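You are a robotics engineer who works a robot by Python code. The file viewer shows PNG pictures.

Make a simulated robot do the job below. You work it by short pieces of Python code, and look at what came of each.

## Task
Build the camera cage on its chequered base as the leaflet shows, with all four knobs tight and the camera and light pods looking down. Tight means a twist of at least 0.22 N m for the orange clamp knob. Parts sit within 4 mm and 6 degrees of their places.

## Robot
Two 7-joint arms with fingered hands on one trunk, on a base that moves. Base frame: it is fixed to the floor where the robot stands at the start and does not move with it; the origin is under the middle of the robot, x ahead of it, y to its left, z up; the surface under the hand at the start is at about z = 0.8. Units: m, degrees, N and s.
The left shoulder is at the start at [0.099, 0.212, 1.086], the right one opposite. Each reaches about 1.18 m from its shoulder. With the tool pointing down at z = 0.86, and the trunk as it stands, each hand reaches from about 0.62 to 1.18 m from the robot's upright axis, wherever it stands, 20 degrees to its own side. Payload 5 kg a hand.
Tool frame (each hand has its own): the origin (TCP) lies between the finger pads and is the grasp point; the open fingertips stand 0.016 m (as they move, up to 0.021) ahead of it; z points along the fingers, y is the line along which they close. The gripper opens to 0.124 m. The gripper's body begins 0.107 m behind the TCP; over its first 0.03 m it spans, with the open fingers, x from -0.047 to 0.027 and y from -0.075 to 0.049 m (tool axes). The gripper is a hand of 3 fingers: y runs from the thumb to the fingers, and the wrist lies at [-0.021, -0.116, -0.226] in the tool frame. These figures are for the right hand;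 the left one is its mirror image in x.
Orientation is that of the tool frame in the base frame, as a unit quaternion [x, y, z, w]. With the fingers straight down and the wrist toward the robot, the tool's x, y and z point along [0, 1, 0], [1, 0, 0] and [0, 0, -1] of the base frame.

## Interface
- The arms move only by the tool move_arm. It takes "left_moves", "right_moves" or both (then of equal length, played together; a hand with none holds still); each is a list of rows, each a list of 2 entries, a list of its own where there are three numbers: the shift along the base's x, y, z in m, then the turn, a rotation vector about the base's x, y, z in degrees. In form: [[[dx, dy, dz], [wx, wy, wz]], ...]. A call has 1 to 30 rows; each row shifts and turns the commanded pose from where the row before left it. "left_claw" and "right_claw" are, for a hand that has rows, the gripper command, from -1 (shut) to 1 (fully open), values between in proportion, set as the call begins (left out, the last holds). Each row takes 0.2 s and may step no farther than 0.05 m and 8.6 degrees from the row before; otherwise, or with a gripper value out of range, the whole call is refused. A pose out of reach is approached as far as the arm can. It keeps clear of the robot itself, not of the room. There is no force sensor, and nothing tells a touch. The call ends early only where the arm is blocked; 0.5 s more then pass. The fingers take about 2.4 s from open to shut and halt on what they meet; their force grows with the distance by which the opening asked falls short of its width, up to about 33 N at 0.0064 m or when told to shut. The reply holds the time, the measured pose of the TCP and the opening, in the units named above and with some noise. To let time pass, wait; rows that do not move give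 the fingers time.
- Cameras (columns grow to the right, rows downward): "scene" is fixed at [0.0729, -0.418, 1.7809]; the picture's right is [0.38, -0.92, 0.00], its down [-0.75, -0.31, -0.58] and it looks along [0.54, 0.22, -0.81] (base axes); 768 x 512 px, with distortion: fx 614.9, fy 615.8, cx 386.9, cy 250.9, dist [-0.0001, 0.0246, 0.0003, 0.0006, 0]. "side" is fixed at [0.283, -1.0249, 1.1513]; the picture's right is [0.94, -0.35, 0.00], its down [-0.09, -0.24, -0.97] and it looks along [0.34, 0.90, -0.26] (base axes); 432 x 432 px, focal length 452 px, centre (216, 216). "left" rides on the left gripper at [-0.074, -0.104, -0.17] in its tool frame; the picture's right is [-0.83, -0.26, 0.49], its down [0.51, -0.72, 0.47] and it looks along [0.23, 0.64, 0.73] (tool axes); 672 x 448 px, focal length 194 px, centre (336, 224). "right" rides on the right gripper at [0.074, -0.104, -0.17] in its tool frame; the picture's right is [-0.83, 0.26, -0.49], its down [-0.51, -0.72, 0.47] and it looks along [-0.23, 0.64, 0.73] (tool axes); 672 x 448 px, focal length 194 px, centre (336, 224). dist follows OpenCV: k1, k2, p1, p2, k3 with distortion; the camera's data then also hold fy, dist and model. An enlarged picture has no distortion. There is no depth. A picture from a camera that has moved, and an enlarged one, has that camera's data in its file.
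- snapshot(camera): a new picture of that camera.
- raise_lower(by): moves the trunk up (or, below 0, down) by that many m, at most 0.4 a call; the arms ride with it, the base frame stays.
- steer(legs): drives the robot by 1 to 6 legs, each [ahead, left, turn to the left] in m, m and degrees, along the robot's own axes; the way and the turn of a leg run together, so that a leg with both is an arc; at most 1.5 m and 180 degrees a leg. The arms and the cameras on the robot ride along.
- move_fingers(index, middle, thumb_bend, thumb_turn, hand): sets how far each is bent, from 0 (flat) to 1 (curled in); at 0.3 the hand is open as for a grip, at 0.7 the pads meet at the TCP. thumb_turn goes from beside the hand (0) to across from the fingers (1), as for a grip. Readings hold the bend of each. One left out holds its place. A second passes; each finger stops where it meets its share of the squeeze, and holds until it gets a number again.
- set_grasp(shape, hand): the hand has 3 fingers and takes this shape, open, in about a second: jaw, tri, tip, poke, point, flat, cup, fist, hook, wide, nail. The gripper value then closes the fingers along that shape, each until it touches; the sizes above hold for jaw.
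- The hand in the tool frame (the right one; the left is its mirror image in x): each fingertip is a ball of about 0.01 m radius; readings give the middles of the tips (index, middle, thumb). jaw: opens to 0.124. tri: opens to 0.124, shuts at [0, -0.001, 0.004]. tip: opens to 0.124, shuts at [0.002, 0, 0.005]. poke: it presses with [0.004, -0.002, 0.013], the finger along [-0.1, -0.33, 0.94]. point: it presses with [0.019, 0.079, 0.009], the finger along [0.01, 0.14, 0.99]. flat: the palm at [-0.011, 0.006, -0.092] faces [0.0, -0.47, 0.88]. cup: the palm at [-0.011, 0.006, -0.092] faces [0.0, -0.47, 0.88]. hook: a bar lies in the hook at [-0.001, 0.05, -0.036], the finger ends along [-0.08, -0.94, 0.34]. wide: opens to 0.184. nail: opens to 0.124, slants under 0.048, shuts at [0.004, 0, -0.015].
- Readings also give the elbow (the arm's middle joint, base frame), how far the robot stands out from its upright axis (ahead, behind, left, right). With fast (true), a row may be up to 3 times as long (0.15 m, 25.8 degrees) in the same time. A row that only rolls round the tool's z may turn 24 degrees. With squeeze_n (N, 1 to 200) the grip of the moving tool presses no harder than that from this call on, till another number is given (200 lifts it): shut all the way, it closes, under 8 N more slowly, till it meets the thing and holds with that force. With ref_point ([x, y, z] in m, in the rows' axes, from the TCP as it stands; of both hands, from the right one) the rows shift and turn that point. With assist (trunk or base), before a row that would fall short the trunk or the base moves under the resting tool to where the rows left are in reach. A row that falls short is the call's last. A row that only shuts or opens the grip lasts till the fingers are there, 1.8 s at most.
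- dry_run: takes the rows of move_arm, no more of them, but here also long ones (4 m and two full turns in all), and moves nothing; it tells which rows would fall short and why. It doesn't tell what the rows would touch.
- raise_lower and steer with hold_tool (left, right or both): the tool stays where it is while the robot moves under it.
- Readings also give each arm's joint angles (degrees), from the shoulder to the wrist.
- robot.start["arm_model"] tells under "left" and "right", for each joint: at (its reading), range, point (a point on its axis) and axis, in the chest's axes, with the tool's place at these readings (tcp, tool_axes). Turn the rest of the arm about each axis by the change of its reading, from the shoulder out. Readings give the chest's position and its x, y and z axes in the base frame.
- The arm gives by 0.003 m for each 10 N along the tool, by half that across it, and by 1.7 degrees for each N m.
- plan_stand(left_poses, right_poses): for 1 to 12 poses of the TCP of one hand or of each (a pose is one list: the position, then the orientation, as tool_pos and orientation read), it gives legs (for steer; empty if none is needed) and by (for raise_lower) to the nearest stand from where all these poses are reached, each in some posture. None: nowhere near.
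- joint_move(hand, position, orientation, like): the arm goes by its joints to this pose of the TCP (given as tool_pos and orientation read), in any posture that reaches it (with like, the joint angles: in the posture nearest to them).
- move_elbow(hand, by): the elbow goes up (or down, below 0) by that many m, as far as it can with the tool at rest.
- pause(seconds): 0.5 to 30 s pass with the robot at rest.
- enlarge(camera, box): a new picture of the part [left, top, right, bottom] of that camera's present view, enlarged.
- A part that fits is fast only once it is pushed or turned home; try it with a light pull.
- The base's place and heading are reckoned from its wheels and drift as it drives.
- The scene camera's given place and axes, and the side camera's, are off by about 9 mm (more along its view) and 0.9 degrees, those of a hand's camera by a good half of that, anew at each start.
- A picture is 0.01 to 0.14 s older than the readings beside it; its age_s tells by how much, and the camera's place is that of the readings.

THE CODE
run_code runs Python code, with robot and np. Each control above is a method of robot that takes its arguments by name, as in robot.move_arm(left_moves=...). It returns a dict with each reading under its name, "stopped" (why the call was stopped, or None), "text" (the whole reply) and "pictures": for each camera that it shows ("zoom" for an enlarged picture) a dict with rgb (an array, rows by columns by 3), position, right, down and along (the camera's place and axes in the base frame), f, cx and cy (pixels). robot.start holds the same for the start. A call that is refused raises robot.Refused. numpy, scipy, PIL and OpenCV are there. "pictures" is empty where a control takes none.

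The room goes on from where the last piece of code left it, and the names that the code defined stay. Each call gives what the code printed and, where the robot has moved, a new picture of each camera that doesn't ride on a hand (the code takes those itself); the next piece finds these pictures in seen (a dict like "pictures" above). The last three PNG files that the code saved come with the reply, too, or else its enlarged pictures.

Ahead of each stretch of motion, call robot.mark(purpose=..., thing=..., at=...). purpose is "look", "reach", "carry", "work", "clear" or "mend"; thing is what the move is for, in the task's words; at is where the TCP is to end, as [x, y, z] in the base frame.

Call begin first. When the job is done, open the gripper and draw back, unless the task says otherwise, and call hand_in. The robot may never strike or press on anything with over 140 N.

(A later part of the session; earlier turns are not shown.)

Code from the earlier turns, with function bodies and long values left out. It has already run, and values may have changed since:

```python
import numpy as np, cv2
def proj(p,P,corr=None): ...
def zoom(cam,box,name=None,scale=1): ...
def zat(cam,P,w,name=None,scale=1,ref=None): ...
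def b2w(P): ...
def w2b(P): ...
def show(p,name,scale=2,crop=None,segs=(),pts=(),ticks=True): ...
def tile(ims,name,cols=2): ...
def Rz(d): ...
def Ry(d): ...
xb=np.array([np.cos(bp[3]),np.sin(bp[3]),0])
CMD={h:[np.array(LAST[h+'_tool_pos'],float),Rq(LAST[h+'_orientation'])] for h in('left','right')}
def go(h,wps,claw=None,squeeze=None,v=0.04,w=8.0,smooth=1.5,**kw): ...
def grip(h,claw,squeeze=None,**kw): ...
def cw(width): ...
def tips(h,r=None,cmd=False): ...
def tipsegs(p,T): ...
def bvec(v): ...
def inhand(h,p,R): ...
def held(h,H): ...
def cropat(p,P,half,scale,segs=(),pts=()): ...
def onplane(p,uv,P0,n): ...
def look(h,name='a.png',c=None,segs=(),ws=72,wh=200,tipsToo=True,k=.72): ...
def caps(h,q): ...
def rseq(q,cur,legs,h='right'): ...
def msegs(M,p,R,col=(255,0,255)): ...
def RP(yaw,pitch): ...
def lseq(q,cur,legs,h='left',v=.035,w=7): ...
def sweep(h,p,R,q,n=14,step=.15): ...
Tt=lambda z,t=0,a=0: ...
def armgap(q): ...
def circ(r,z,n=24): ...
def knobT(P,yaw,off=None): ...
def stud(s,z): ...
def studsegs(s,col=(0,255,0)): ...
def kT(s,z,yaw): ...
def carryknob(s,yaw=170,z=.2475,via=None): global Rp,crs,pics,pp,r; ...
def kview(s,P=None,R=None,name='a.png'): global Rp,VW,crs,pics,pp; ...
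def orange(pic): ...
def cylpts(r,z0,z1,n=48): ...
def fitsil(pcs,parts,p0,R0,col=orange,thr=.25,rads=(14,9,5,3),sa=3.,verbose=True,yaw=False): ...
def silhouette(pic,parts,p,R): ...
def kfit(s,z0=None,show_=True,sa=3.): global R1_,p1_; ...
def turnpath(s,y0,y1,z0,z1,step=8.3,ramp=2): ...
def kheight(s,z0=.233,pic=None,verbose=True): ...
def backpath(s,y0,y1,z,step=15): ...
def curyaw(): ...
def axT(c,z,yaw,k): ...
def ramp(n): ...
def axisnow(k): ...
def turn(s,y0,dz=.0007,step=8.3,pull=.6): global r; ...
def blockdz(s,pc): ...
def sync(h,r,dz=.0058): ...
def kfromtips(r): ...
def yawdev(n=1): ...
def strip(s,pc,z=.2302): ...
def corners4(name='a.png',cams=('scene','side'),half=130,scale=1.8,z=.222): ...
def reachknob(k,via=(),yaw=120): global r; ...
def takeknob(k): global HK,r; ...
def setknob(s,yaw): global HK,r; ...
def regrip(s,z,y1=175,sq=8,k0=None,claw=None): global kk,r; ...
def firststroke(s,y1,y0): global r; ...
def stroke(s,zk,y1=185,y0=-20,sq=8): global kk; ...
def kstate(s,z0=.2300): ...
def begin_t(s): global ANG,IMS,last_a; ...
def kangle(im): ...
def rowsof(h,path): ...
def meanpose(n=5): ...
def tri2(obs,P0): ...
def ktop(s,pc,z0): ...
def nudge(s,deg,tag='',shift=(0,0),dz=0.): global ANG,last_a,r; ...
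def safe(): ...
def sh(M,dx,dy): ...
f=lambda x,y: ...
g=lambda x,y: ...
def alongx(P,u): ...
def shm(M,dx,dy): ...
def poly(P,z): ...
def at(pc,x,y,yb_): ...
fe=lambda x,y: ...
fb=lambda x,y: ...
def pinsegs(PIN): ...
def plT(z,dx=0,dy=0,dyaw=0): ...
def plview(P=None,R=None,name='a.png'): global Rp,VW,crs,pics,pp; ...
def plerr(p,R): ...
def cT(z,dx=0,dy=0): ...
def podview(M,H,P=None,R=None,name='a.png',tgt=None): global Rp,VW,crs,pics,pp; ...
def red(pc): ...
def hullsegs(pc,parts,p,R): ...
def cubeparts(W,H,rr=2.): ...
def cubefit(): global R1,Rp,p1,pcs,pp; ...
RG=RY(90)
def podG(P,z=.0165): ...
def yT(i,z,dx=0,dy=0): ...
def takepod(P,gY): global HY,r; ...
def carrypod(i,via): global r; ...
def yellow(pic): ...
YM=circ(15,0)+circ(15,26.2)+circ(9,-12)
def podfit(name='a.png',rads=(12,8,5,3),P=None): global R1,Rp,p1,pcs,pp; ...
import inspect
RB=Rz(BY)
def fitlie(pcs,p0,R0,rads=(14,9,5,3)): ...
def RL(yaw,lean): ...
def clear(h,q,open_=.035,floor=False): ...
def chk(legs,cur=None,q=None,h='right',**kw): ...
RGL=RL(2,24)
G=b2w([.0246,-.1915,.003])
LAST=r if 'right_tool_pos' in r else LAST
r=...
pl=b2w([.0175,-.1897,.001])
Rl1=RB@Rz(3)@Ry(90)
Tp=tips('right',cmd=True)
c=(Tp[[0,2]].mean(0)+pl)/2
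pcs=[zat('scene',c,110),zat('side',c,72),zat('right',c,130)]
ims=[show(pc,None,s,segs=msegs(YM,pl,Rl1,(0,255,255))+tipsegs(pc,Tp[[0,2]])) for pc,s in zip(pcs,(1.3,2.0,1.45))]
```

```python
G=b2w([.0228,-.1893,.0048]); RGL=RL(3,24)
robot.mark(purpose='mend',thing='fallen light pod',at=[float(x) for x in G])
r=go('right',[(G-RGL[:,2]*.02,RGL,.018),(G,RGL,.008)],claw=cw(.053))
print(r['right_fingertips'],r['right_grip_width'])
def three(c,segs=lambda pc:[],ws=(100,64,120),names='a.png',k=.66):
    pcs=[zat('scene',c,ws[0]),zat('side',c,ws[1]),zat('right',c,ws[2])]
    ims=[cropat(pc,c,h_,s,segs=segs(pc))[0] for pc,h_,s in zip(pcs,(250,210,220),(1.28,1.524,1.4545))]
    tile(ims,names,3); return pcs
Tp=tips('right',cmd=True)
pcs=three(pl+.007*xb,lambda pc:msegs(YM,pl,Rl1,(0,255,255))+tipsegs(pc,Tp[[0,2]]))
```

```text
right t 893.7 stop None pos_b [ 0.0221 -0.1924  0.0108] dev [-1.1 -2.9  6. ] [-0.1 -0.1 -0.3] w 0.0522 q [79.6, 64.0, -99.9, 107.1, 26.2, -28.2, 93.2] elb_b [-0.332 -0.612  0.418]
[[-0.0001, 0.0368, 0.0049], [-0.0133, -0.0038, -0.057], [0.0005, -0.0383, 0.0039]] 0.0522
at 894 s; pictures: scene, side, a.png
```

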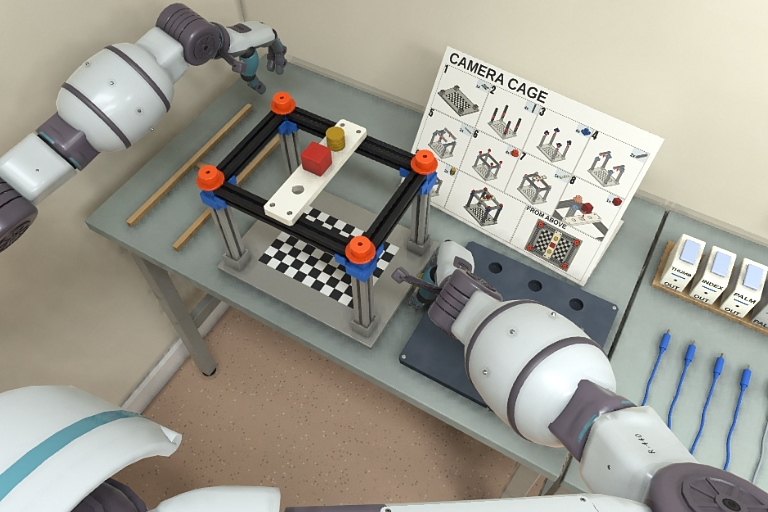

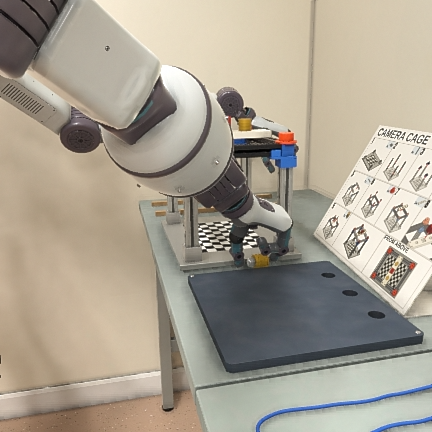

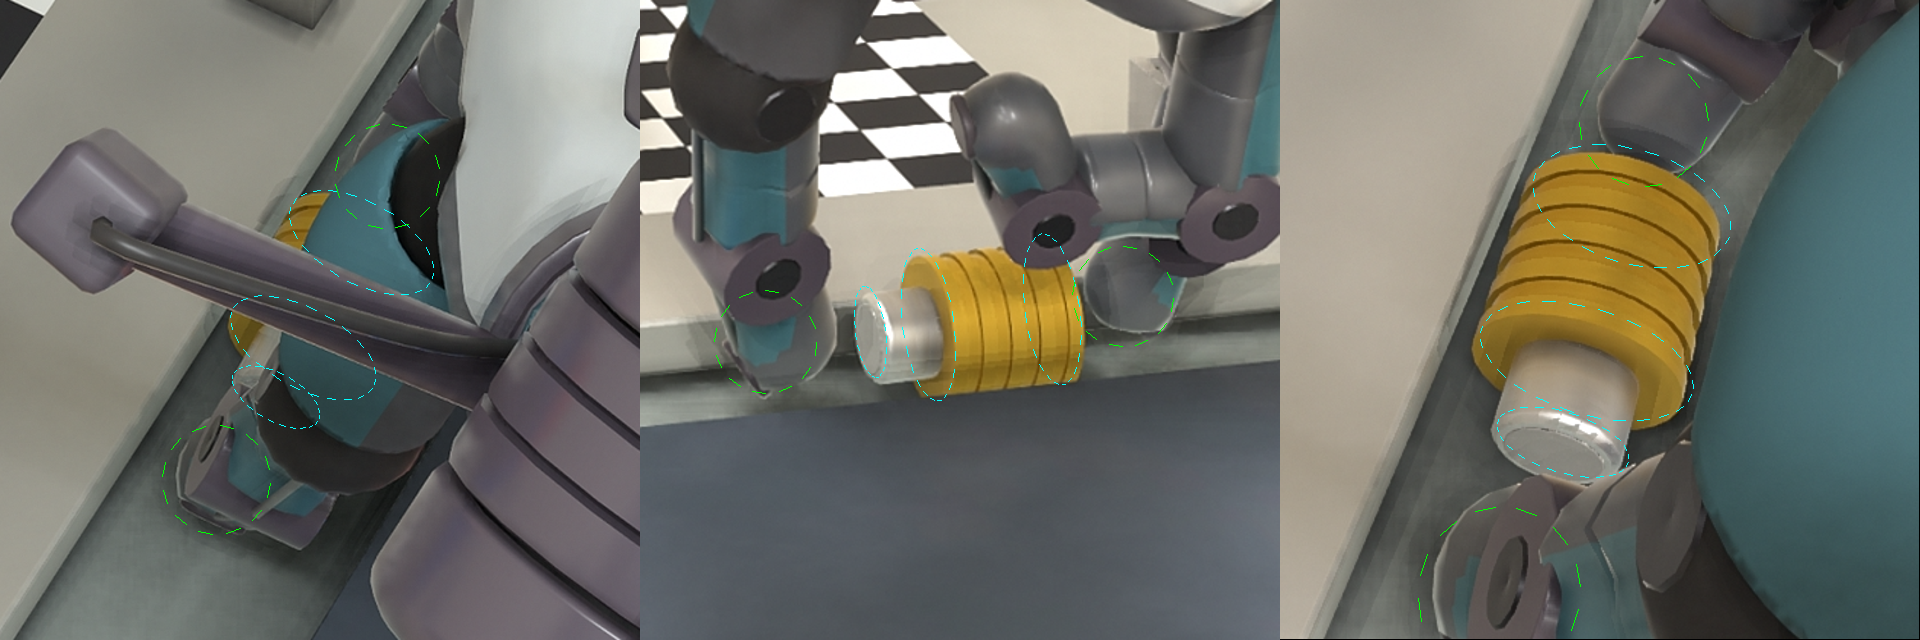

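```python
robot.mark(purpose='mend',thing='fallen light pod',at=[float(x) for x in G-RGL[:,2]*.03])
r=grip('right',cw(.027),squeeze=8)
print(r['right_fingertips'],r['right_grip_width'])
r=go('right',[(G-RGL[:,2]*.03,RGL,.01)])
print(r['right_fingertips'],r['right_grip_width'])
pl2=pl-RGL[:,2]*.03
pcs=three(pl2+.007*xb,lambda pc:msegs(YM,pl2,Rl1,(0,255,255)))
```

```text
right t 895.0 stop None pos_b [ 0.0217 -0.1926  0.0105] dev [-1.5 -3.1  5.7] [-0.3 -0.  -0.2] w 0.0355 q [79.6, 64.0, -99.9, 107.1, 26.1, -28.3, 93.2] elb_b [-0.332 -0.612  0.418]
[[0.0012, 0.0267, 0.0047], [-0.013, -0.0051, -0.0654], [-0.0004, -0.0278, 0.0033]] 0.0355
right t 896.4 stop None pos_b [ 0.0221 -0.2055  0.0381] dev [-1.2 -3.8  5.9] [-0.3 -0.  -0.2] w 0.035 q [82.3, 66.3, -100.5, 109.0, 30.5, -28.5, 89.7] elb_b [-0.342 -0.623  0.438]
[[0.0012, 0.0267, 0.0047], [-0.0126, -0.0031, -0.0707], [-0.0004, -0.0278, 0.0033]] 0.035
at 896 s; pictures: scene, side, a.png
```

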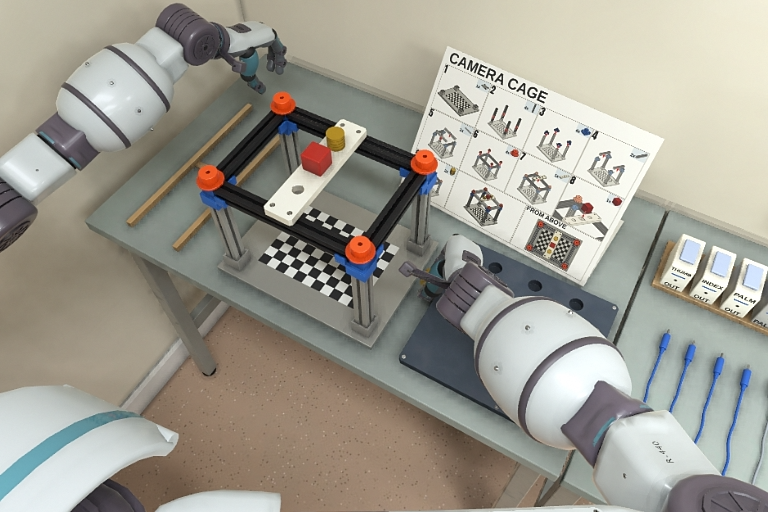

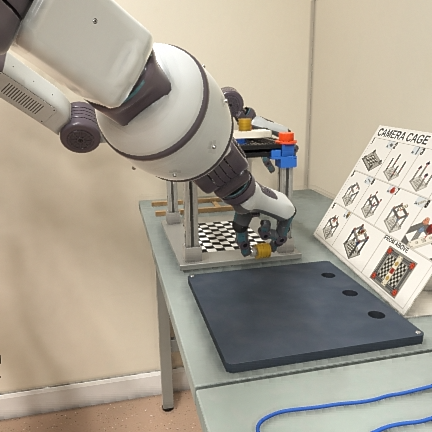

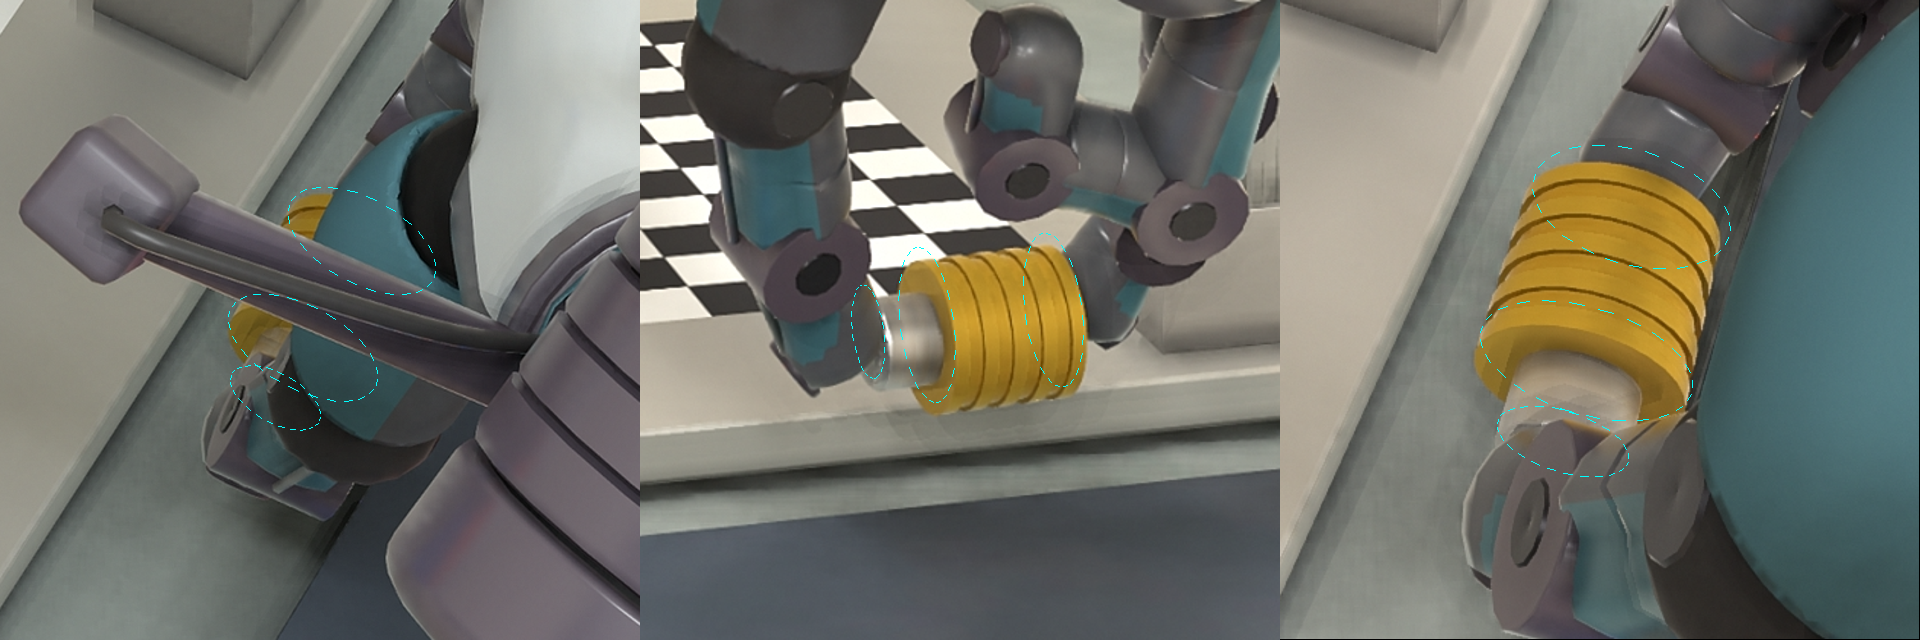

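```python
RS=RL(0,20); S=b2w([.06,-.31,.0185])
robot.mark(purpose='mend',thing='fallen light pod',at=[float(x) for x in S])
r=go('right',[(b2w([.035,-.245,.04]),RGL,.025),(S+[0,0,.012],RS,.025),(S,RS,.004)])
print(r['right_fingertips'],r['right_grip_width'])
pl2=b2w([.054,-.311,.014]); Rl1=RB@Ry(90)
pcs=three(pl2+.007*xb,lambda pc:msegs(YM,pl2,Rl1,(0,255,255)))
```

```text
right t 898.9 stop None pos_b [ 0.0586 -0.3119  0.0255] dev [-1.7 -1.7  7. ] [-0.3 -0.3 -0.1] w 0.0364 q [88.3, 69.6, -106.9, 100.5, 43.5, -22.6, 76.0] elb_b [-0.361 -0.638  0.461]
[[0.0012, 0.0267, 0.0047], [-0.0126, -0.0031, -0.0707], [0.0008, -0.0278, 0.0026]] 0.0364
at 899 s; pictures: scene, side, a.png
```

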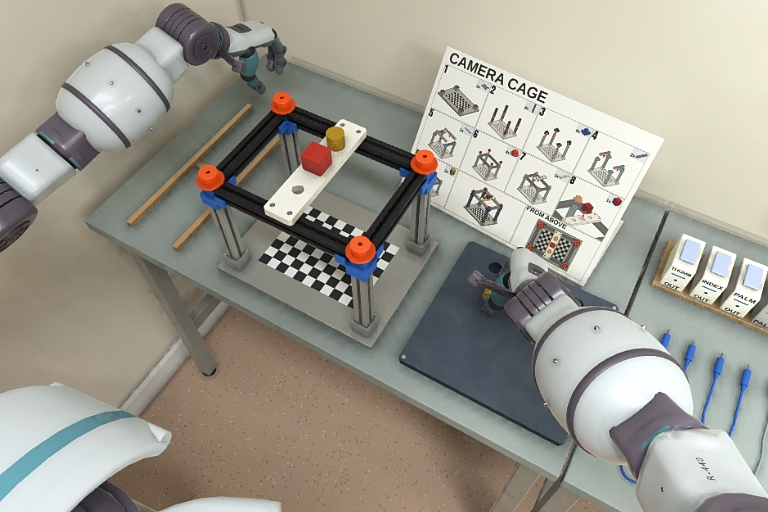

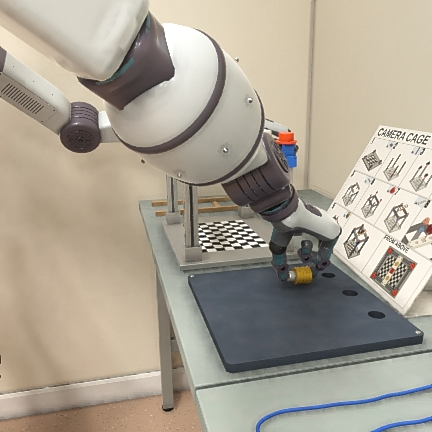

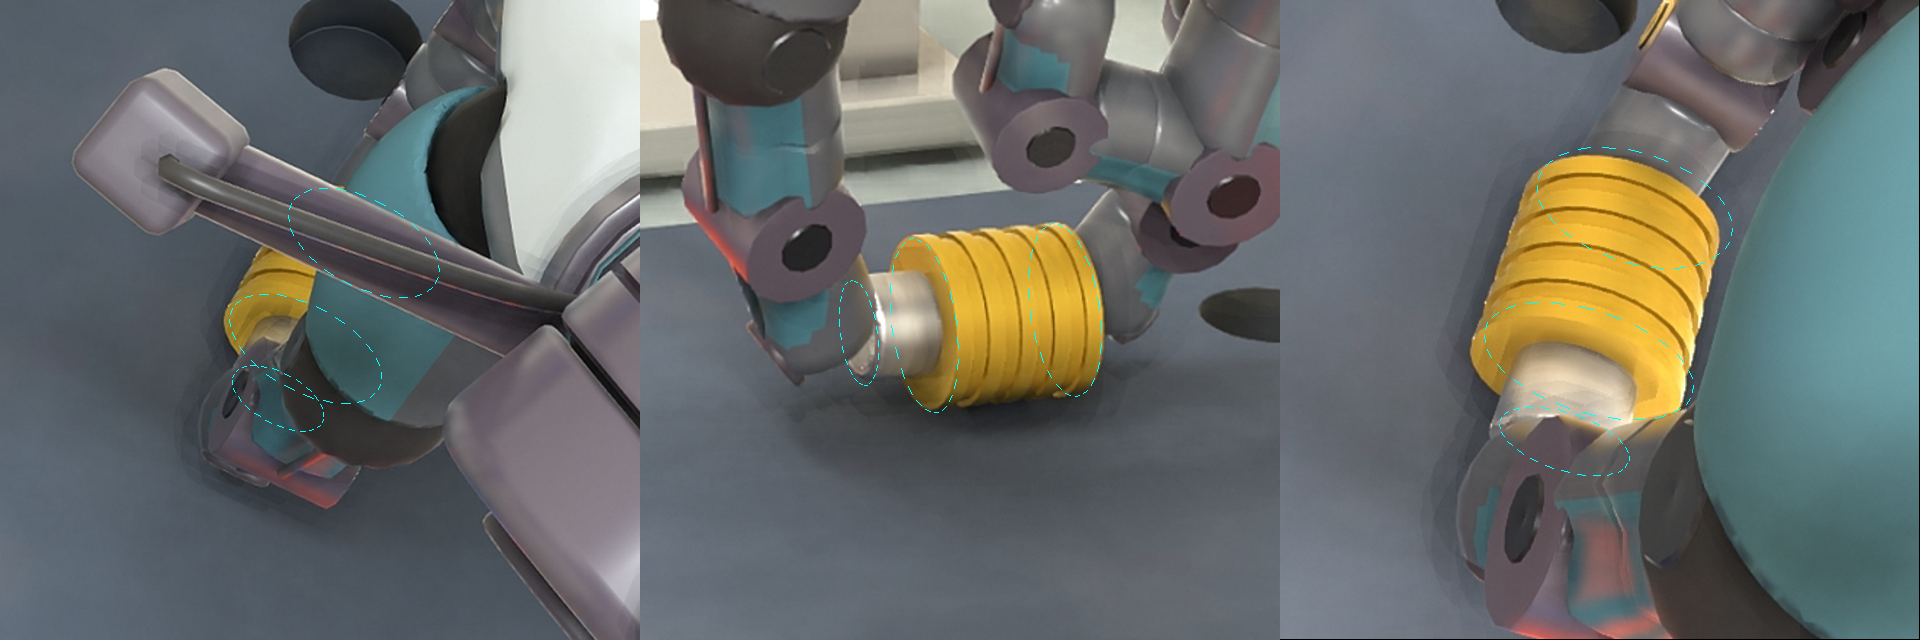

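```python
robot.mark(purpose='mend',thing='fallen light pod',at=[float(x) for x in S-RS[:,2]*.045])
r=go('right',[(S,RS,.004,3),(S-RS[:,2]*.045,RS,.02)],claw=cw(.054))
print(r['right_fingertips'],r['right_grip_width'])
for k in range(2):
    pcs=[zat('scene',pl2,128),zat('side',pl2,72)]
    pl2,Rl1=fitlie(pcs,pl2,Rl1)
    if k==0:
        import time; time.sleep(.7)
pcs=three(pl2+.007*xb,lambda pc:msegs(YM,pl2,Rl1,(0,255,255)),ws=(128,90,160))
```

```text
right t 901.8 stop None pos_b [ 0.0589 -0.3287  0.0663] dev [-1.5 -3.2  5.5] [-0.3 -0.2 -0.1] w 0.0539 q [96.0, 72.8, -110.8, 103.1, 51.8, -23.9, 69.0] elb_b [-0.37  -0.651  0.485]
[[-0.0002, 0.0366, 0.0052], [-0.0129, -0.0038, -0.057], [0.0004, -0.0376, 0.004]] 0.0539
base [  54.  -313.5   14.2] centre [  67.1 -313.1   13.9] axis az 1.7 el -1.0
base [  53.8 -313.8   14.2] centre [  66.9 -313.5   14.2] axis az 1.3 el 0.1
at 902 s; pictures: scene, side, a.png
```

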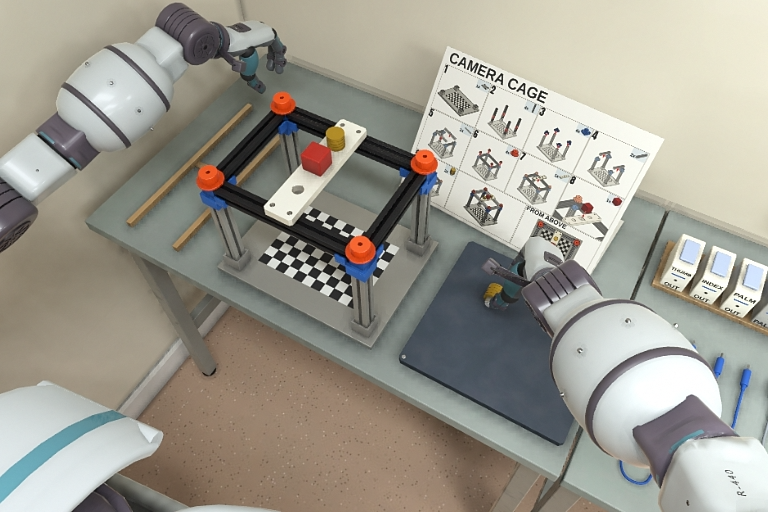

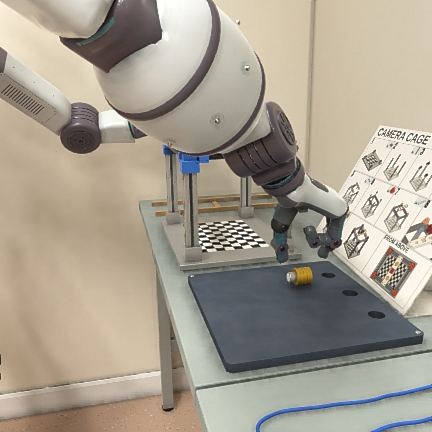

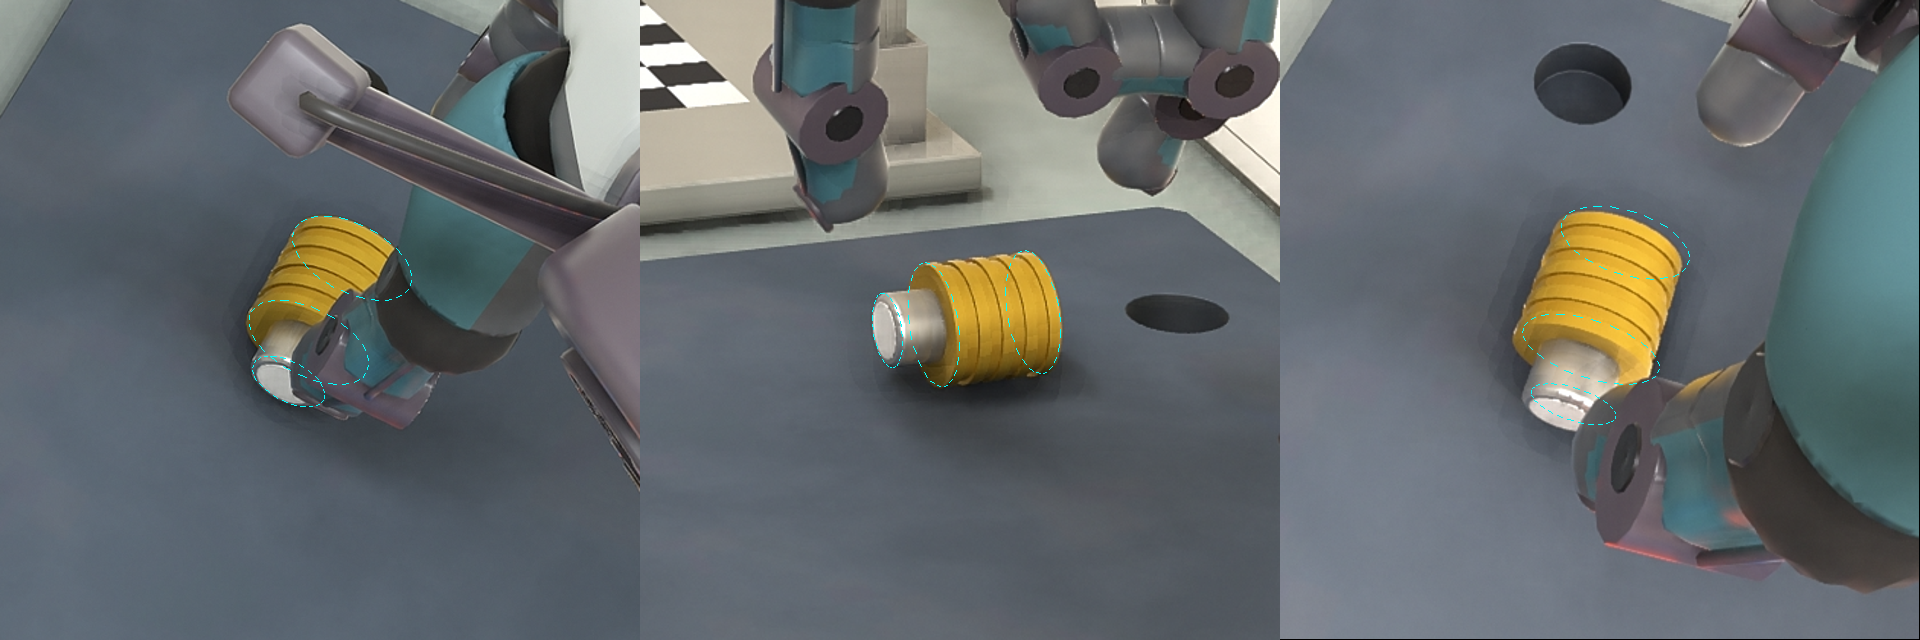

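```python
sc=robot.snapshot(camera='scene')['pictures']['scene']; sc['cam']='scene'; sd=robot.snapshot(camera='side')['pictures']['side']; sd['cam']='side'
TL,res=tri2([(sc,np.array([448,46.])),(sd,np.array([379,125.]))],b2w([.35,-.1,.2])); print('TL',np.round(w2b(TL),3),res)
BL=onplane(sd,np.array([313,236.]),b2w([0,0,-.01]),np.array([0,0,1.])); BR=onplane(sc,np.array([585,287.]),b2w([0,0,-.01]),np.array([0,0,1.])); print(np.round(w2b(BL),3),np.round(w2b(BR),3))
nL=np.cross(BR-BL,TL-BL); nL/=np.linalg.norm(nL); nL*=-np.sign(nL[0]); print('n',np.round(nL,2))
def leafclear(q):
    return min((min((a-BL)@nL,(b-BL)@nL)-r_,n) for n,a,b,r_ in caps('right',q))
cpod=pl2+Rl1[:,2]*.0145
for pit in (-20,-28):
    R0=Rz(1.5)@RP(90,pit); G2=cpod-R0[:,2]*.0045; R1_=RP(90,90+pit); H=b2w([.131,-.289,.0135])-R1_[:,2]*.0045
    q=np.radians(LAST['right_joint angles']); cur=CMD['right']; print(pit)
    for n,wps in [('hover',[(G2-R0[:,2]*.045,R0)]),('grasp',[(G2,R0)]),('tilt',[(G2+[0,0,.025],RP(90,pit+10)),(H+[0,0,.025],R1_)]),('in',[(H,R1_)]),('back',[(H-R1_[:,2]*.03+[0,0,.01],R1_),(b2w([.131,-.289,.06]),RG)])]:
        q=rseq(q,cur,[(n,wps)]); cur=wps[-1][:2]; print('      leaf %.3f %s'%leafclear(q),'clear %.3f %s %s'%clear('right',q,open_=.028,floor=True))
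```

```text
TL [ 0.37  -0.048  0.25 ] [-0.1  0.1  0.2 -0.1]
[ 0.215 -0.045 -0.01 ] [ 0.18  -0.452 -0.01 ]
n [-0.84  0.18  0.51]
-20
   hover marg 27 err 0.000 [ 90  47 -98  55 133 -80 -81] elb [ 0.38 -0.53  1.24] los upper 0.046 | palm 0.096
      leaf 0.088 wrist clear 0.081 fing2 post
   grasp marg 30 err 0.000 [ 87  46 -98  55 134 -77 -83] elb [ 0.37 -0.53  1.22] los upper 0.041 | palm 0.096
      leaf 0.080 wrist clear 0.040 fing2 tray
   tilt marg 26 err 0.000 [  28   55  -33   95  119   -9 -145] elb [ 0.13 -0.59  1.07] los palm 0.005 | wrist 0.065
      leaf 0.140 palm clear 0.015 cam tray
   in marg 22 err 0.000 [  25   52  -30   93  120  -11 -149] elb [ 0.12 -0.58  1.04] los palm 0.006 | wrist 0.063
      leaf 0.127 palm clear -0.010 cam tray
   back marg 23 err 0.000 [ 100   50 -113   67  140  -55  -89] elb [ 0.37 -0.56  1.29] los palm 0.054 | palm 0.097
      leaf 0.099 palm clear 0.059 fing2 post
-28
   hover marg 24 err 0.000 [ 89  39 -98  42 136 -90 -81] elb [ 0.41 -0.49  1.22] los upper 0.012 | palm 0.095
      leaf 0.051 neck clear 0.077 fing2 tray
   grasp marg 25 err 0.000 [ 86  41 -98  44 136 -87 -82] elb [ 0.4  -0.5   1.21] los upper 0.014 | palm 0.094
      leaf 0.049 neck clear 0.037 fing2 tray
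   tilt marg 29 err 0.000 [  45   64  -56   96  119   -5 -130] elb [ 0.17 -0.63  1.14] los palm -0.008 | wrist 0.069
      leaf 0.140 palm clear 0.039 fing2 tray
   in marg 37 err 0.000 [  40   60  -50   93  120   -7 -134] elb [ 0.16 -0.61  1.11] los palm -0.007 | wrist 0.066
      leaf 0.128 palm clear 0.014 fing2 tray
   back marg 24 err 0.000 [  99   50 -112   67  139  -56  -89] elb [ 0.36 -0.56  1.29] los palm 0.054 | palm 0.097
      leaf 0.099 palm clear 0.059 fing2 post
at 902 s; pictures: none, as the robot has not moved
```

```python
R0=Rz(1.5)@RP(90,-28); G2=cpod-R0[:,2]*.0045
robot.mark(purpose='mend',thing='fallen light pod',at=[float(x) for x in G2])
off=bvec([-.001,.002,-.001]) if False else RB@np.array([-.001,.002,-.001])
r=go('right',[(G2+off-R0[:,2]*.045,R0),(G2+off-R0[:,2]*.018,R0,.014)],claw=cw(.05))
print(r['right_fingertips'],r['right_grip_width'])
Tp=tips('right',cmd=True)
pcs=three(pl2+.012*xb+[0,0,.008],lambda pc:msegs(YM,pl2,Rl1,(0,255,255))+tipsegs(pc,Tp[[0,2]]),ws=(110,64,140))
```

```text
right t 905.3 stop None pos_b [ 0.0759 -0.3138  0.039 ] dev [-2.3 -2.4  5.9] [ 0.1 -0.4  0.2] w 0.0497 q [86.2, 41.0, -96.1, 44.5, 134.2, -88.3, -80.9] elb_b [-0.203 -0.467  0.4  ]
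[[-0.0002, 0.0347, 0.0053], [-0.0129, -0.0038, -0.057], [0.0, -0.0356, 0.0029]] 0.0497
at 905 s; pictures: scene, side, a.png
```

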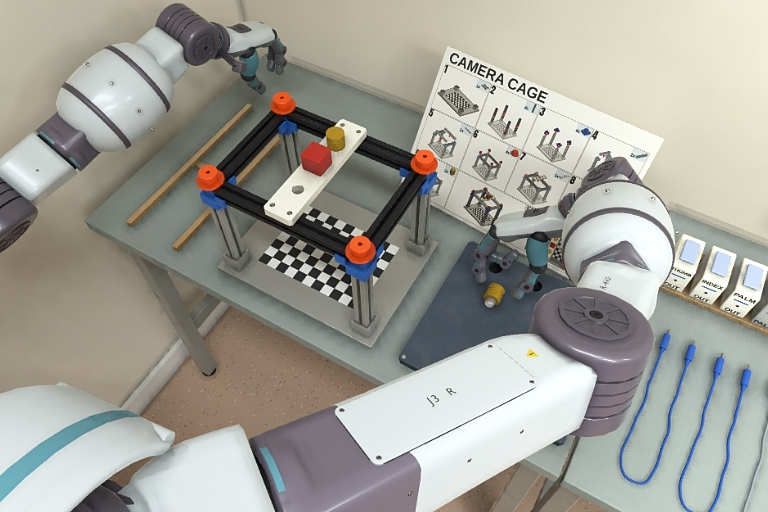

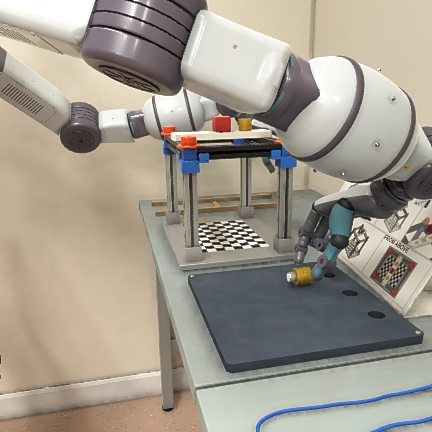

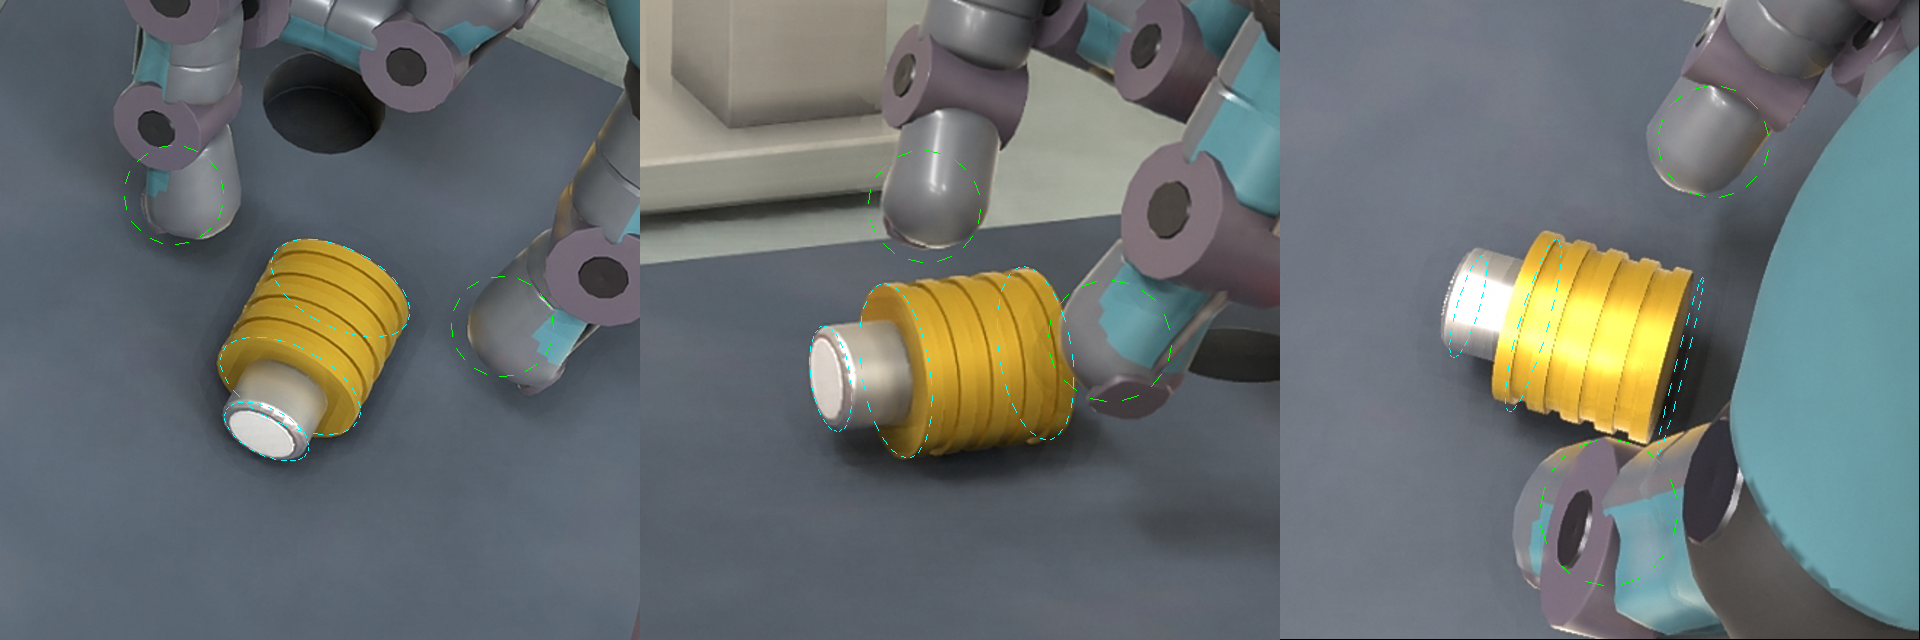

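```python
def uv3(pcs,c,i,x,y):
    h_,s=((250,1.28),(210,1.524),(220,1.4545))[i]; u=proj(pcs[i],c); return pcs[i],np.array([int(u[0]-h_)+(x-640*i)/s,int(u[1]-h_)+y/s])
c=pl2+.012*xb+[0,0,.008]
I,res=tri2([uv3(pcs,c,0,193,191),uv3(pcs,c,1,937,195)],Tp[0]); print(np.round(w2b(I)*1000,1),res,np.round((w2b(I)-w2b(Tp[0]))*1000,1))
T,res=tri2([uv3(pcs,c,0,517,326),uv3(pcs,c,1,1118,338)],Tp[2]); print(np.round(w2b(T)*1000,1),res,np.round((w2b(T)-w2b(Tp[2]))*1000,1))
print('pod pinch centre',np.round(w2b(cpod)*1000,1),'move',np.round((w2b(cpod)-w2b((I+T)/2))*1000,1), 'planned',np.round(RB.T@R0[:,2]*18,1))
```

```text
[  75.4 -280.1   31.6] [ 0.2 -0.3 -0.3  0.2] [ 0.7 -3.5  3.3]
[  77.8 -349.4   32.1] [-0.3  0.5  0.5 -0.3] [ 0.4 -2.6  1.6]
pod pinch centre [  68.3 -313.4   14.2] move [ -8.3   1.3 -17.6] planned [ -8.4  -0.2 -15.9]
at 905 s; pictures: none, as the robot has not moved
```

```python
G2c=CMD['right'][0]+RB@np.array([-.0083,.0013,-.0179])
robot.mark(purpose='mend',thing='fallen light pod',at=[float(x) for x in G2c])
r=go('right',[(G2c,R0,.008)],claw=cw(.043))
r=grip('right',cw(.021),squeeze=6)
print(r['right_fingertips'],r['right_grip_width'])
c=pl2+.012*xb+[0,0,.008]
pcs=three(c,lambda pc:msegs(YM,pl2,Rl1,(0,255,255)),ws=(110,64,140))
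```

```text
right t 906.4 stop None pos_b [ 0.0681 -0.3117  0.0207] dev [-1.7 -1.7  5.5] [ 0.1 -0.4  0.2] w 0.044 q [84.7, 41.2, -95.6, 45.1, 133.7, -87.1, -81.2] elb_b [-0.207 -0.471  0.389]
right t 907.7 stop None pos_b [ 0.0683 -0.3114  0.0208] dev [-1.5 -1.4  5.6] [ 0.1 -0.4  0.2] w 0.0279 q [84.7, 41.2, -95.6, 45.1, 133.7, -87.0, -81.2] elb_b [-0.207 -0.471  0.389]
[[0.0023, 0.0222, 0.0049], [-0.0131, -0.0039, -0.0625], [0.0005, -0.024, 0.0032]] 0.0279
at 908 s; pictures: scene, side, a.png
```

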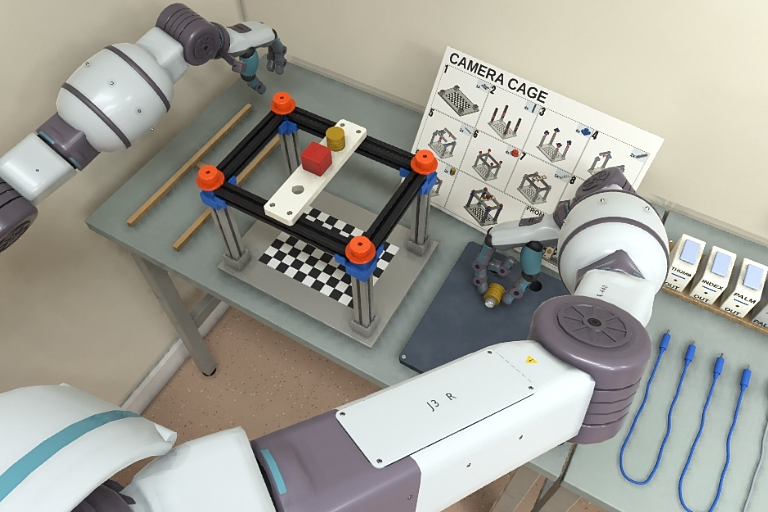

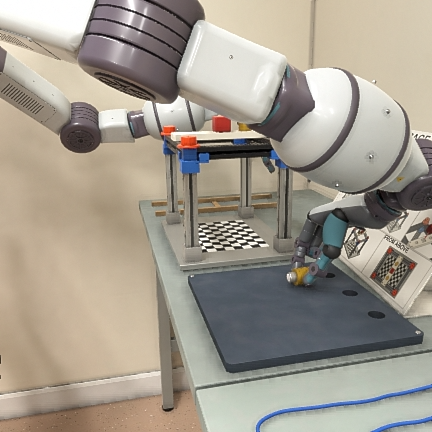

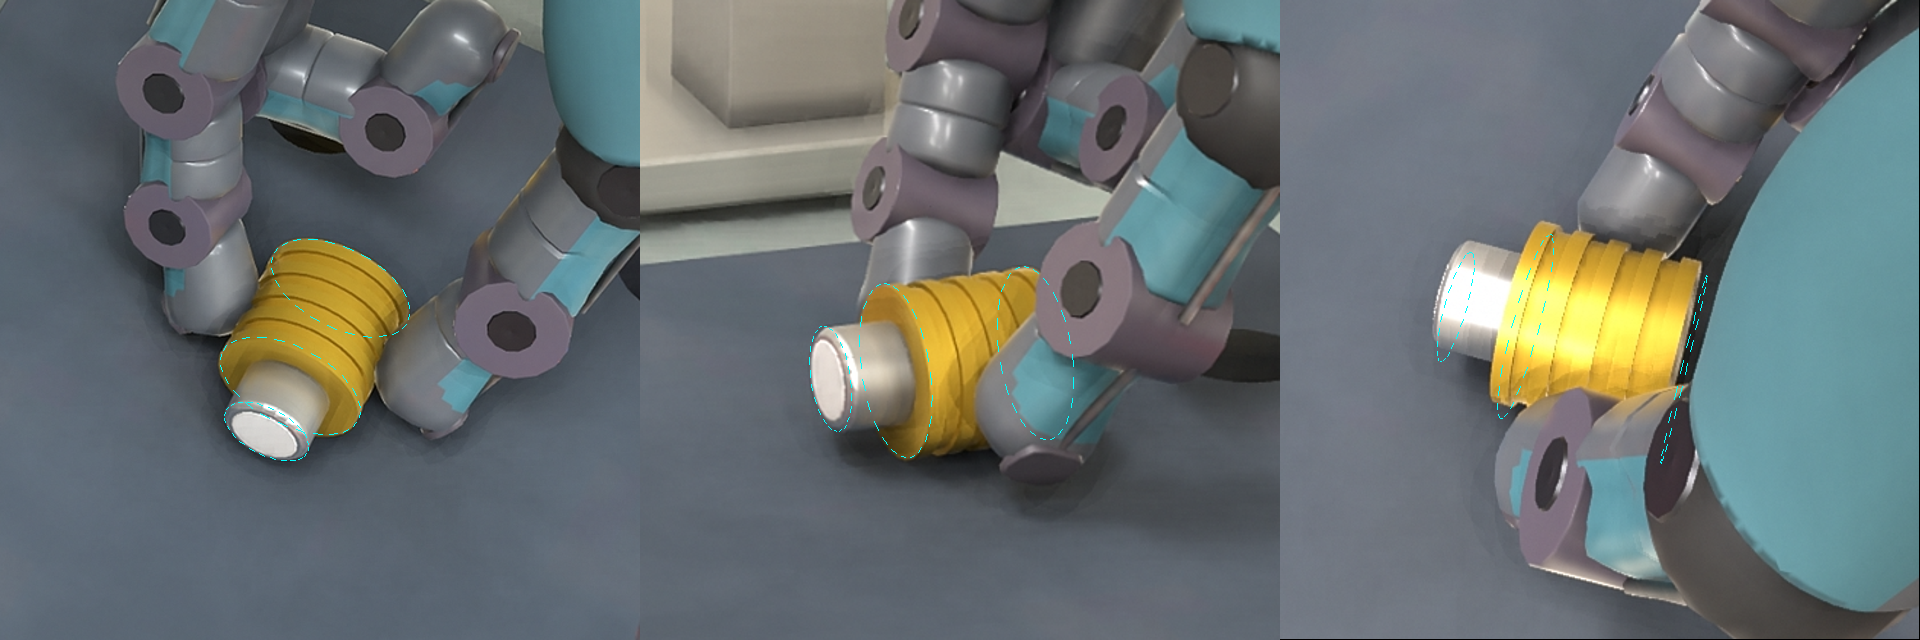

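```python
HY=inhand('right',pl2,Rl1)
Rt=RP(90,61); HOLE=b2w([.131,-.289,-.001])
Pt=HOLE+[0,0,.012+.007]-Rt@HY[0]
print('pod axis then',np.round(RB.T@(Rt@HY[1])[:,2],3))
robot.mark(purpose='mend',thing='fallen light pod',at=[float(x) for x in Pt])
r=go('right',[(G2c+[0,0,.022],Rz(1.5)@RP(90,-20),.012),(Pt+[0,0,.008]-.01*xb,RP(90,48)),(Pt,Rt)])
print(r['right_fingertips'],r['right_grip_width'])
pp,Rp=held('right',HY); c=pp+[0,0,.0]
hs=lambda pc:[]
pcs=three(c,lambda pc:msegs(YM,pp,Rp,(0,255,255)),ws=(110,64,140))
```

```text
pod axis then [ 0.016 -0.003  1.   ]
right t 911.3 stop None pos_b [ 0.1297 -0.2894  0.0391] dev [-1.  -3.8  5.2] [-0.2 -0.2  0. ] w 0.028 q [45.9, 63.5, -57.6, 95.2, 120.7, -5.1, -130.3] elb_b [-0.407 -0.62   0.332]
[[0.0023, 0.0222, 0.0049], [-0.0129, -0.0028, -0.0712], [-0.0005, -0.0224, 0.003]] 0.028
at 911 s; pictures: scene, side, a.png
```

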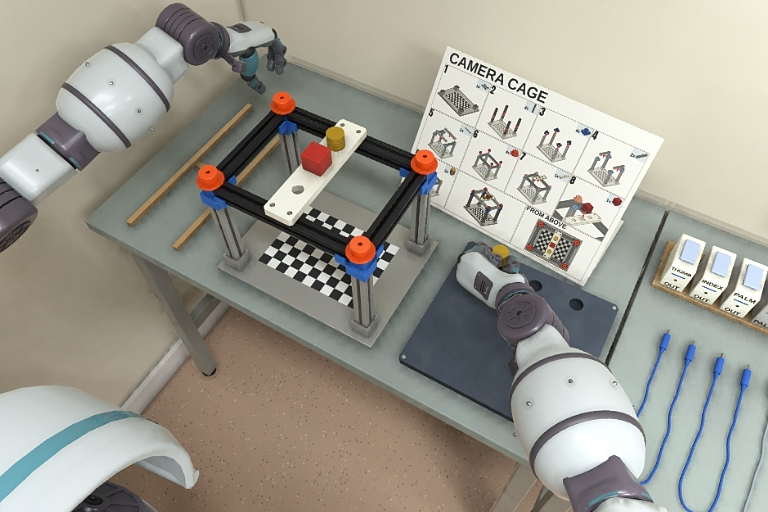

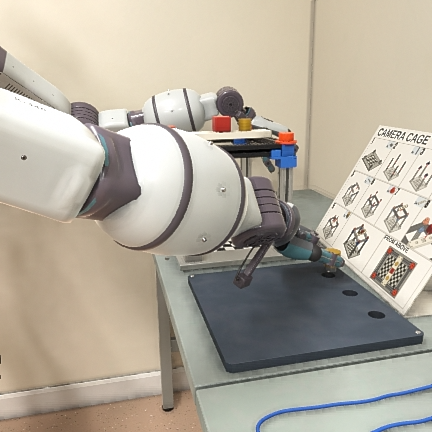

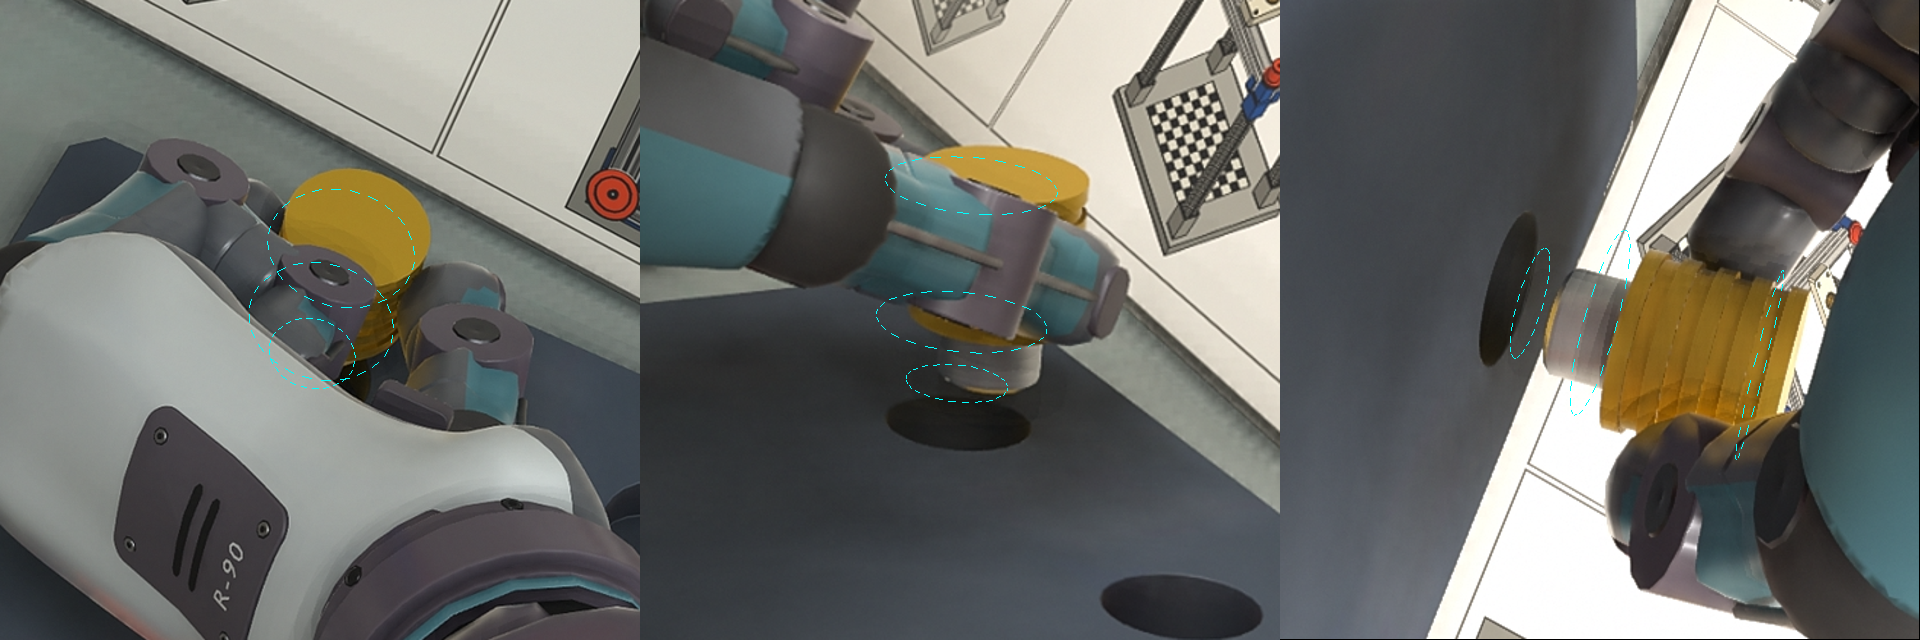

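```python
Tc,res=tri2([uv3(pcs,c,0,357,229),uv3(pcs,c,1,1003,174)],pp+[0,0,.026]); print('top',np.round(w2b(Tc)*1000,1),res)
Hc=onplane(*uv3(pcs,c,1,959,424),HOLE,np.array([0,0,1.])); print('hole',np.round(w2b(Hc)*1000,1))
Se=onplane(*uv3(pcs,c,1,991,375),Tc-[0,0,.0382],np.array([0,0,1.])); print('spigot',np.round(w2b(Se)*1000,1))
Se2,res=tri2([uv3(pcs,c,2,1562,323),uv3(pcs,c,1,991,375)],Se); print('spigot2',np.round(w2b(Se2)*1000,1),res)
H2,res=tri2([uv3(pcs,c,2,1508,290),uv3(pcs,c,1,959,424)],Hc); print('hole2',np.round(w2b(H2)*1000,1),res)
```

```text
top [ 136.6 -290.3   45.9] [ 0.9 -1.2 -1.3  0.8]
hole [ 130.5 -291.3   -1. ]
spigot [ 136.5 -291.     7.7]
spigot2 [ 137.7 -288.     8.9] [-7.   0.6 -0.8 -8.1]
hole2 [ 132.3 -287.5   -0.3] [-7.1  0.3 -0.4 -8.3]
at 911 s; pictures: none, as the robot has not moved
```

```python
p,R=CMD['right']; Ps=p+RB@np.array([-.0057,0,-.0205])
robot.mark(purpose='mend',thing='fallen light pod',at=[float(x) for x in Ps])
r=go('right',[(p+RB@np.array([-.0057,0,-.003]),R,.005),(Ps,R,.006)])
print(r['right_fingertips'],r['right_grip_width'])
c=HOLE+[0,0,.01]
pcs=three(c,lambda pc:msegs(YM,HOLE,np.eye(3),(0,255,255)),ws=(110,64,140))
```

```text
right t 912.7 stop None pos_b [ 0.1245 -0.2895  0.019 ] dev [-0.6 -4.   5.6] [-0.2 -0.2  0. ] w 0.028 q [41.3, 61.4, -52.8, 93.9, 120.2, -6.2, -132.7] elb_b [-0.416 -0.614  0.311]
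[[0.0023, 0.0222, 0.0049], [-0.0129, -0.0028, -0.0712], [-0.0005, -0.0224, 0.003]] 0.028
at 913 s; pictures: scene, side, a.png
```

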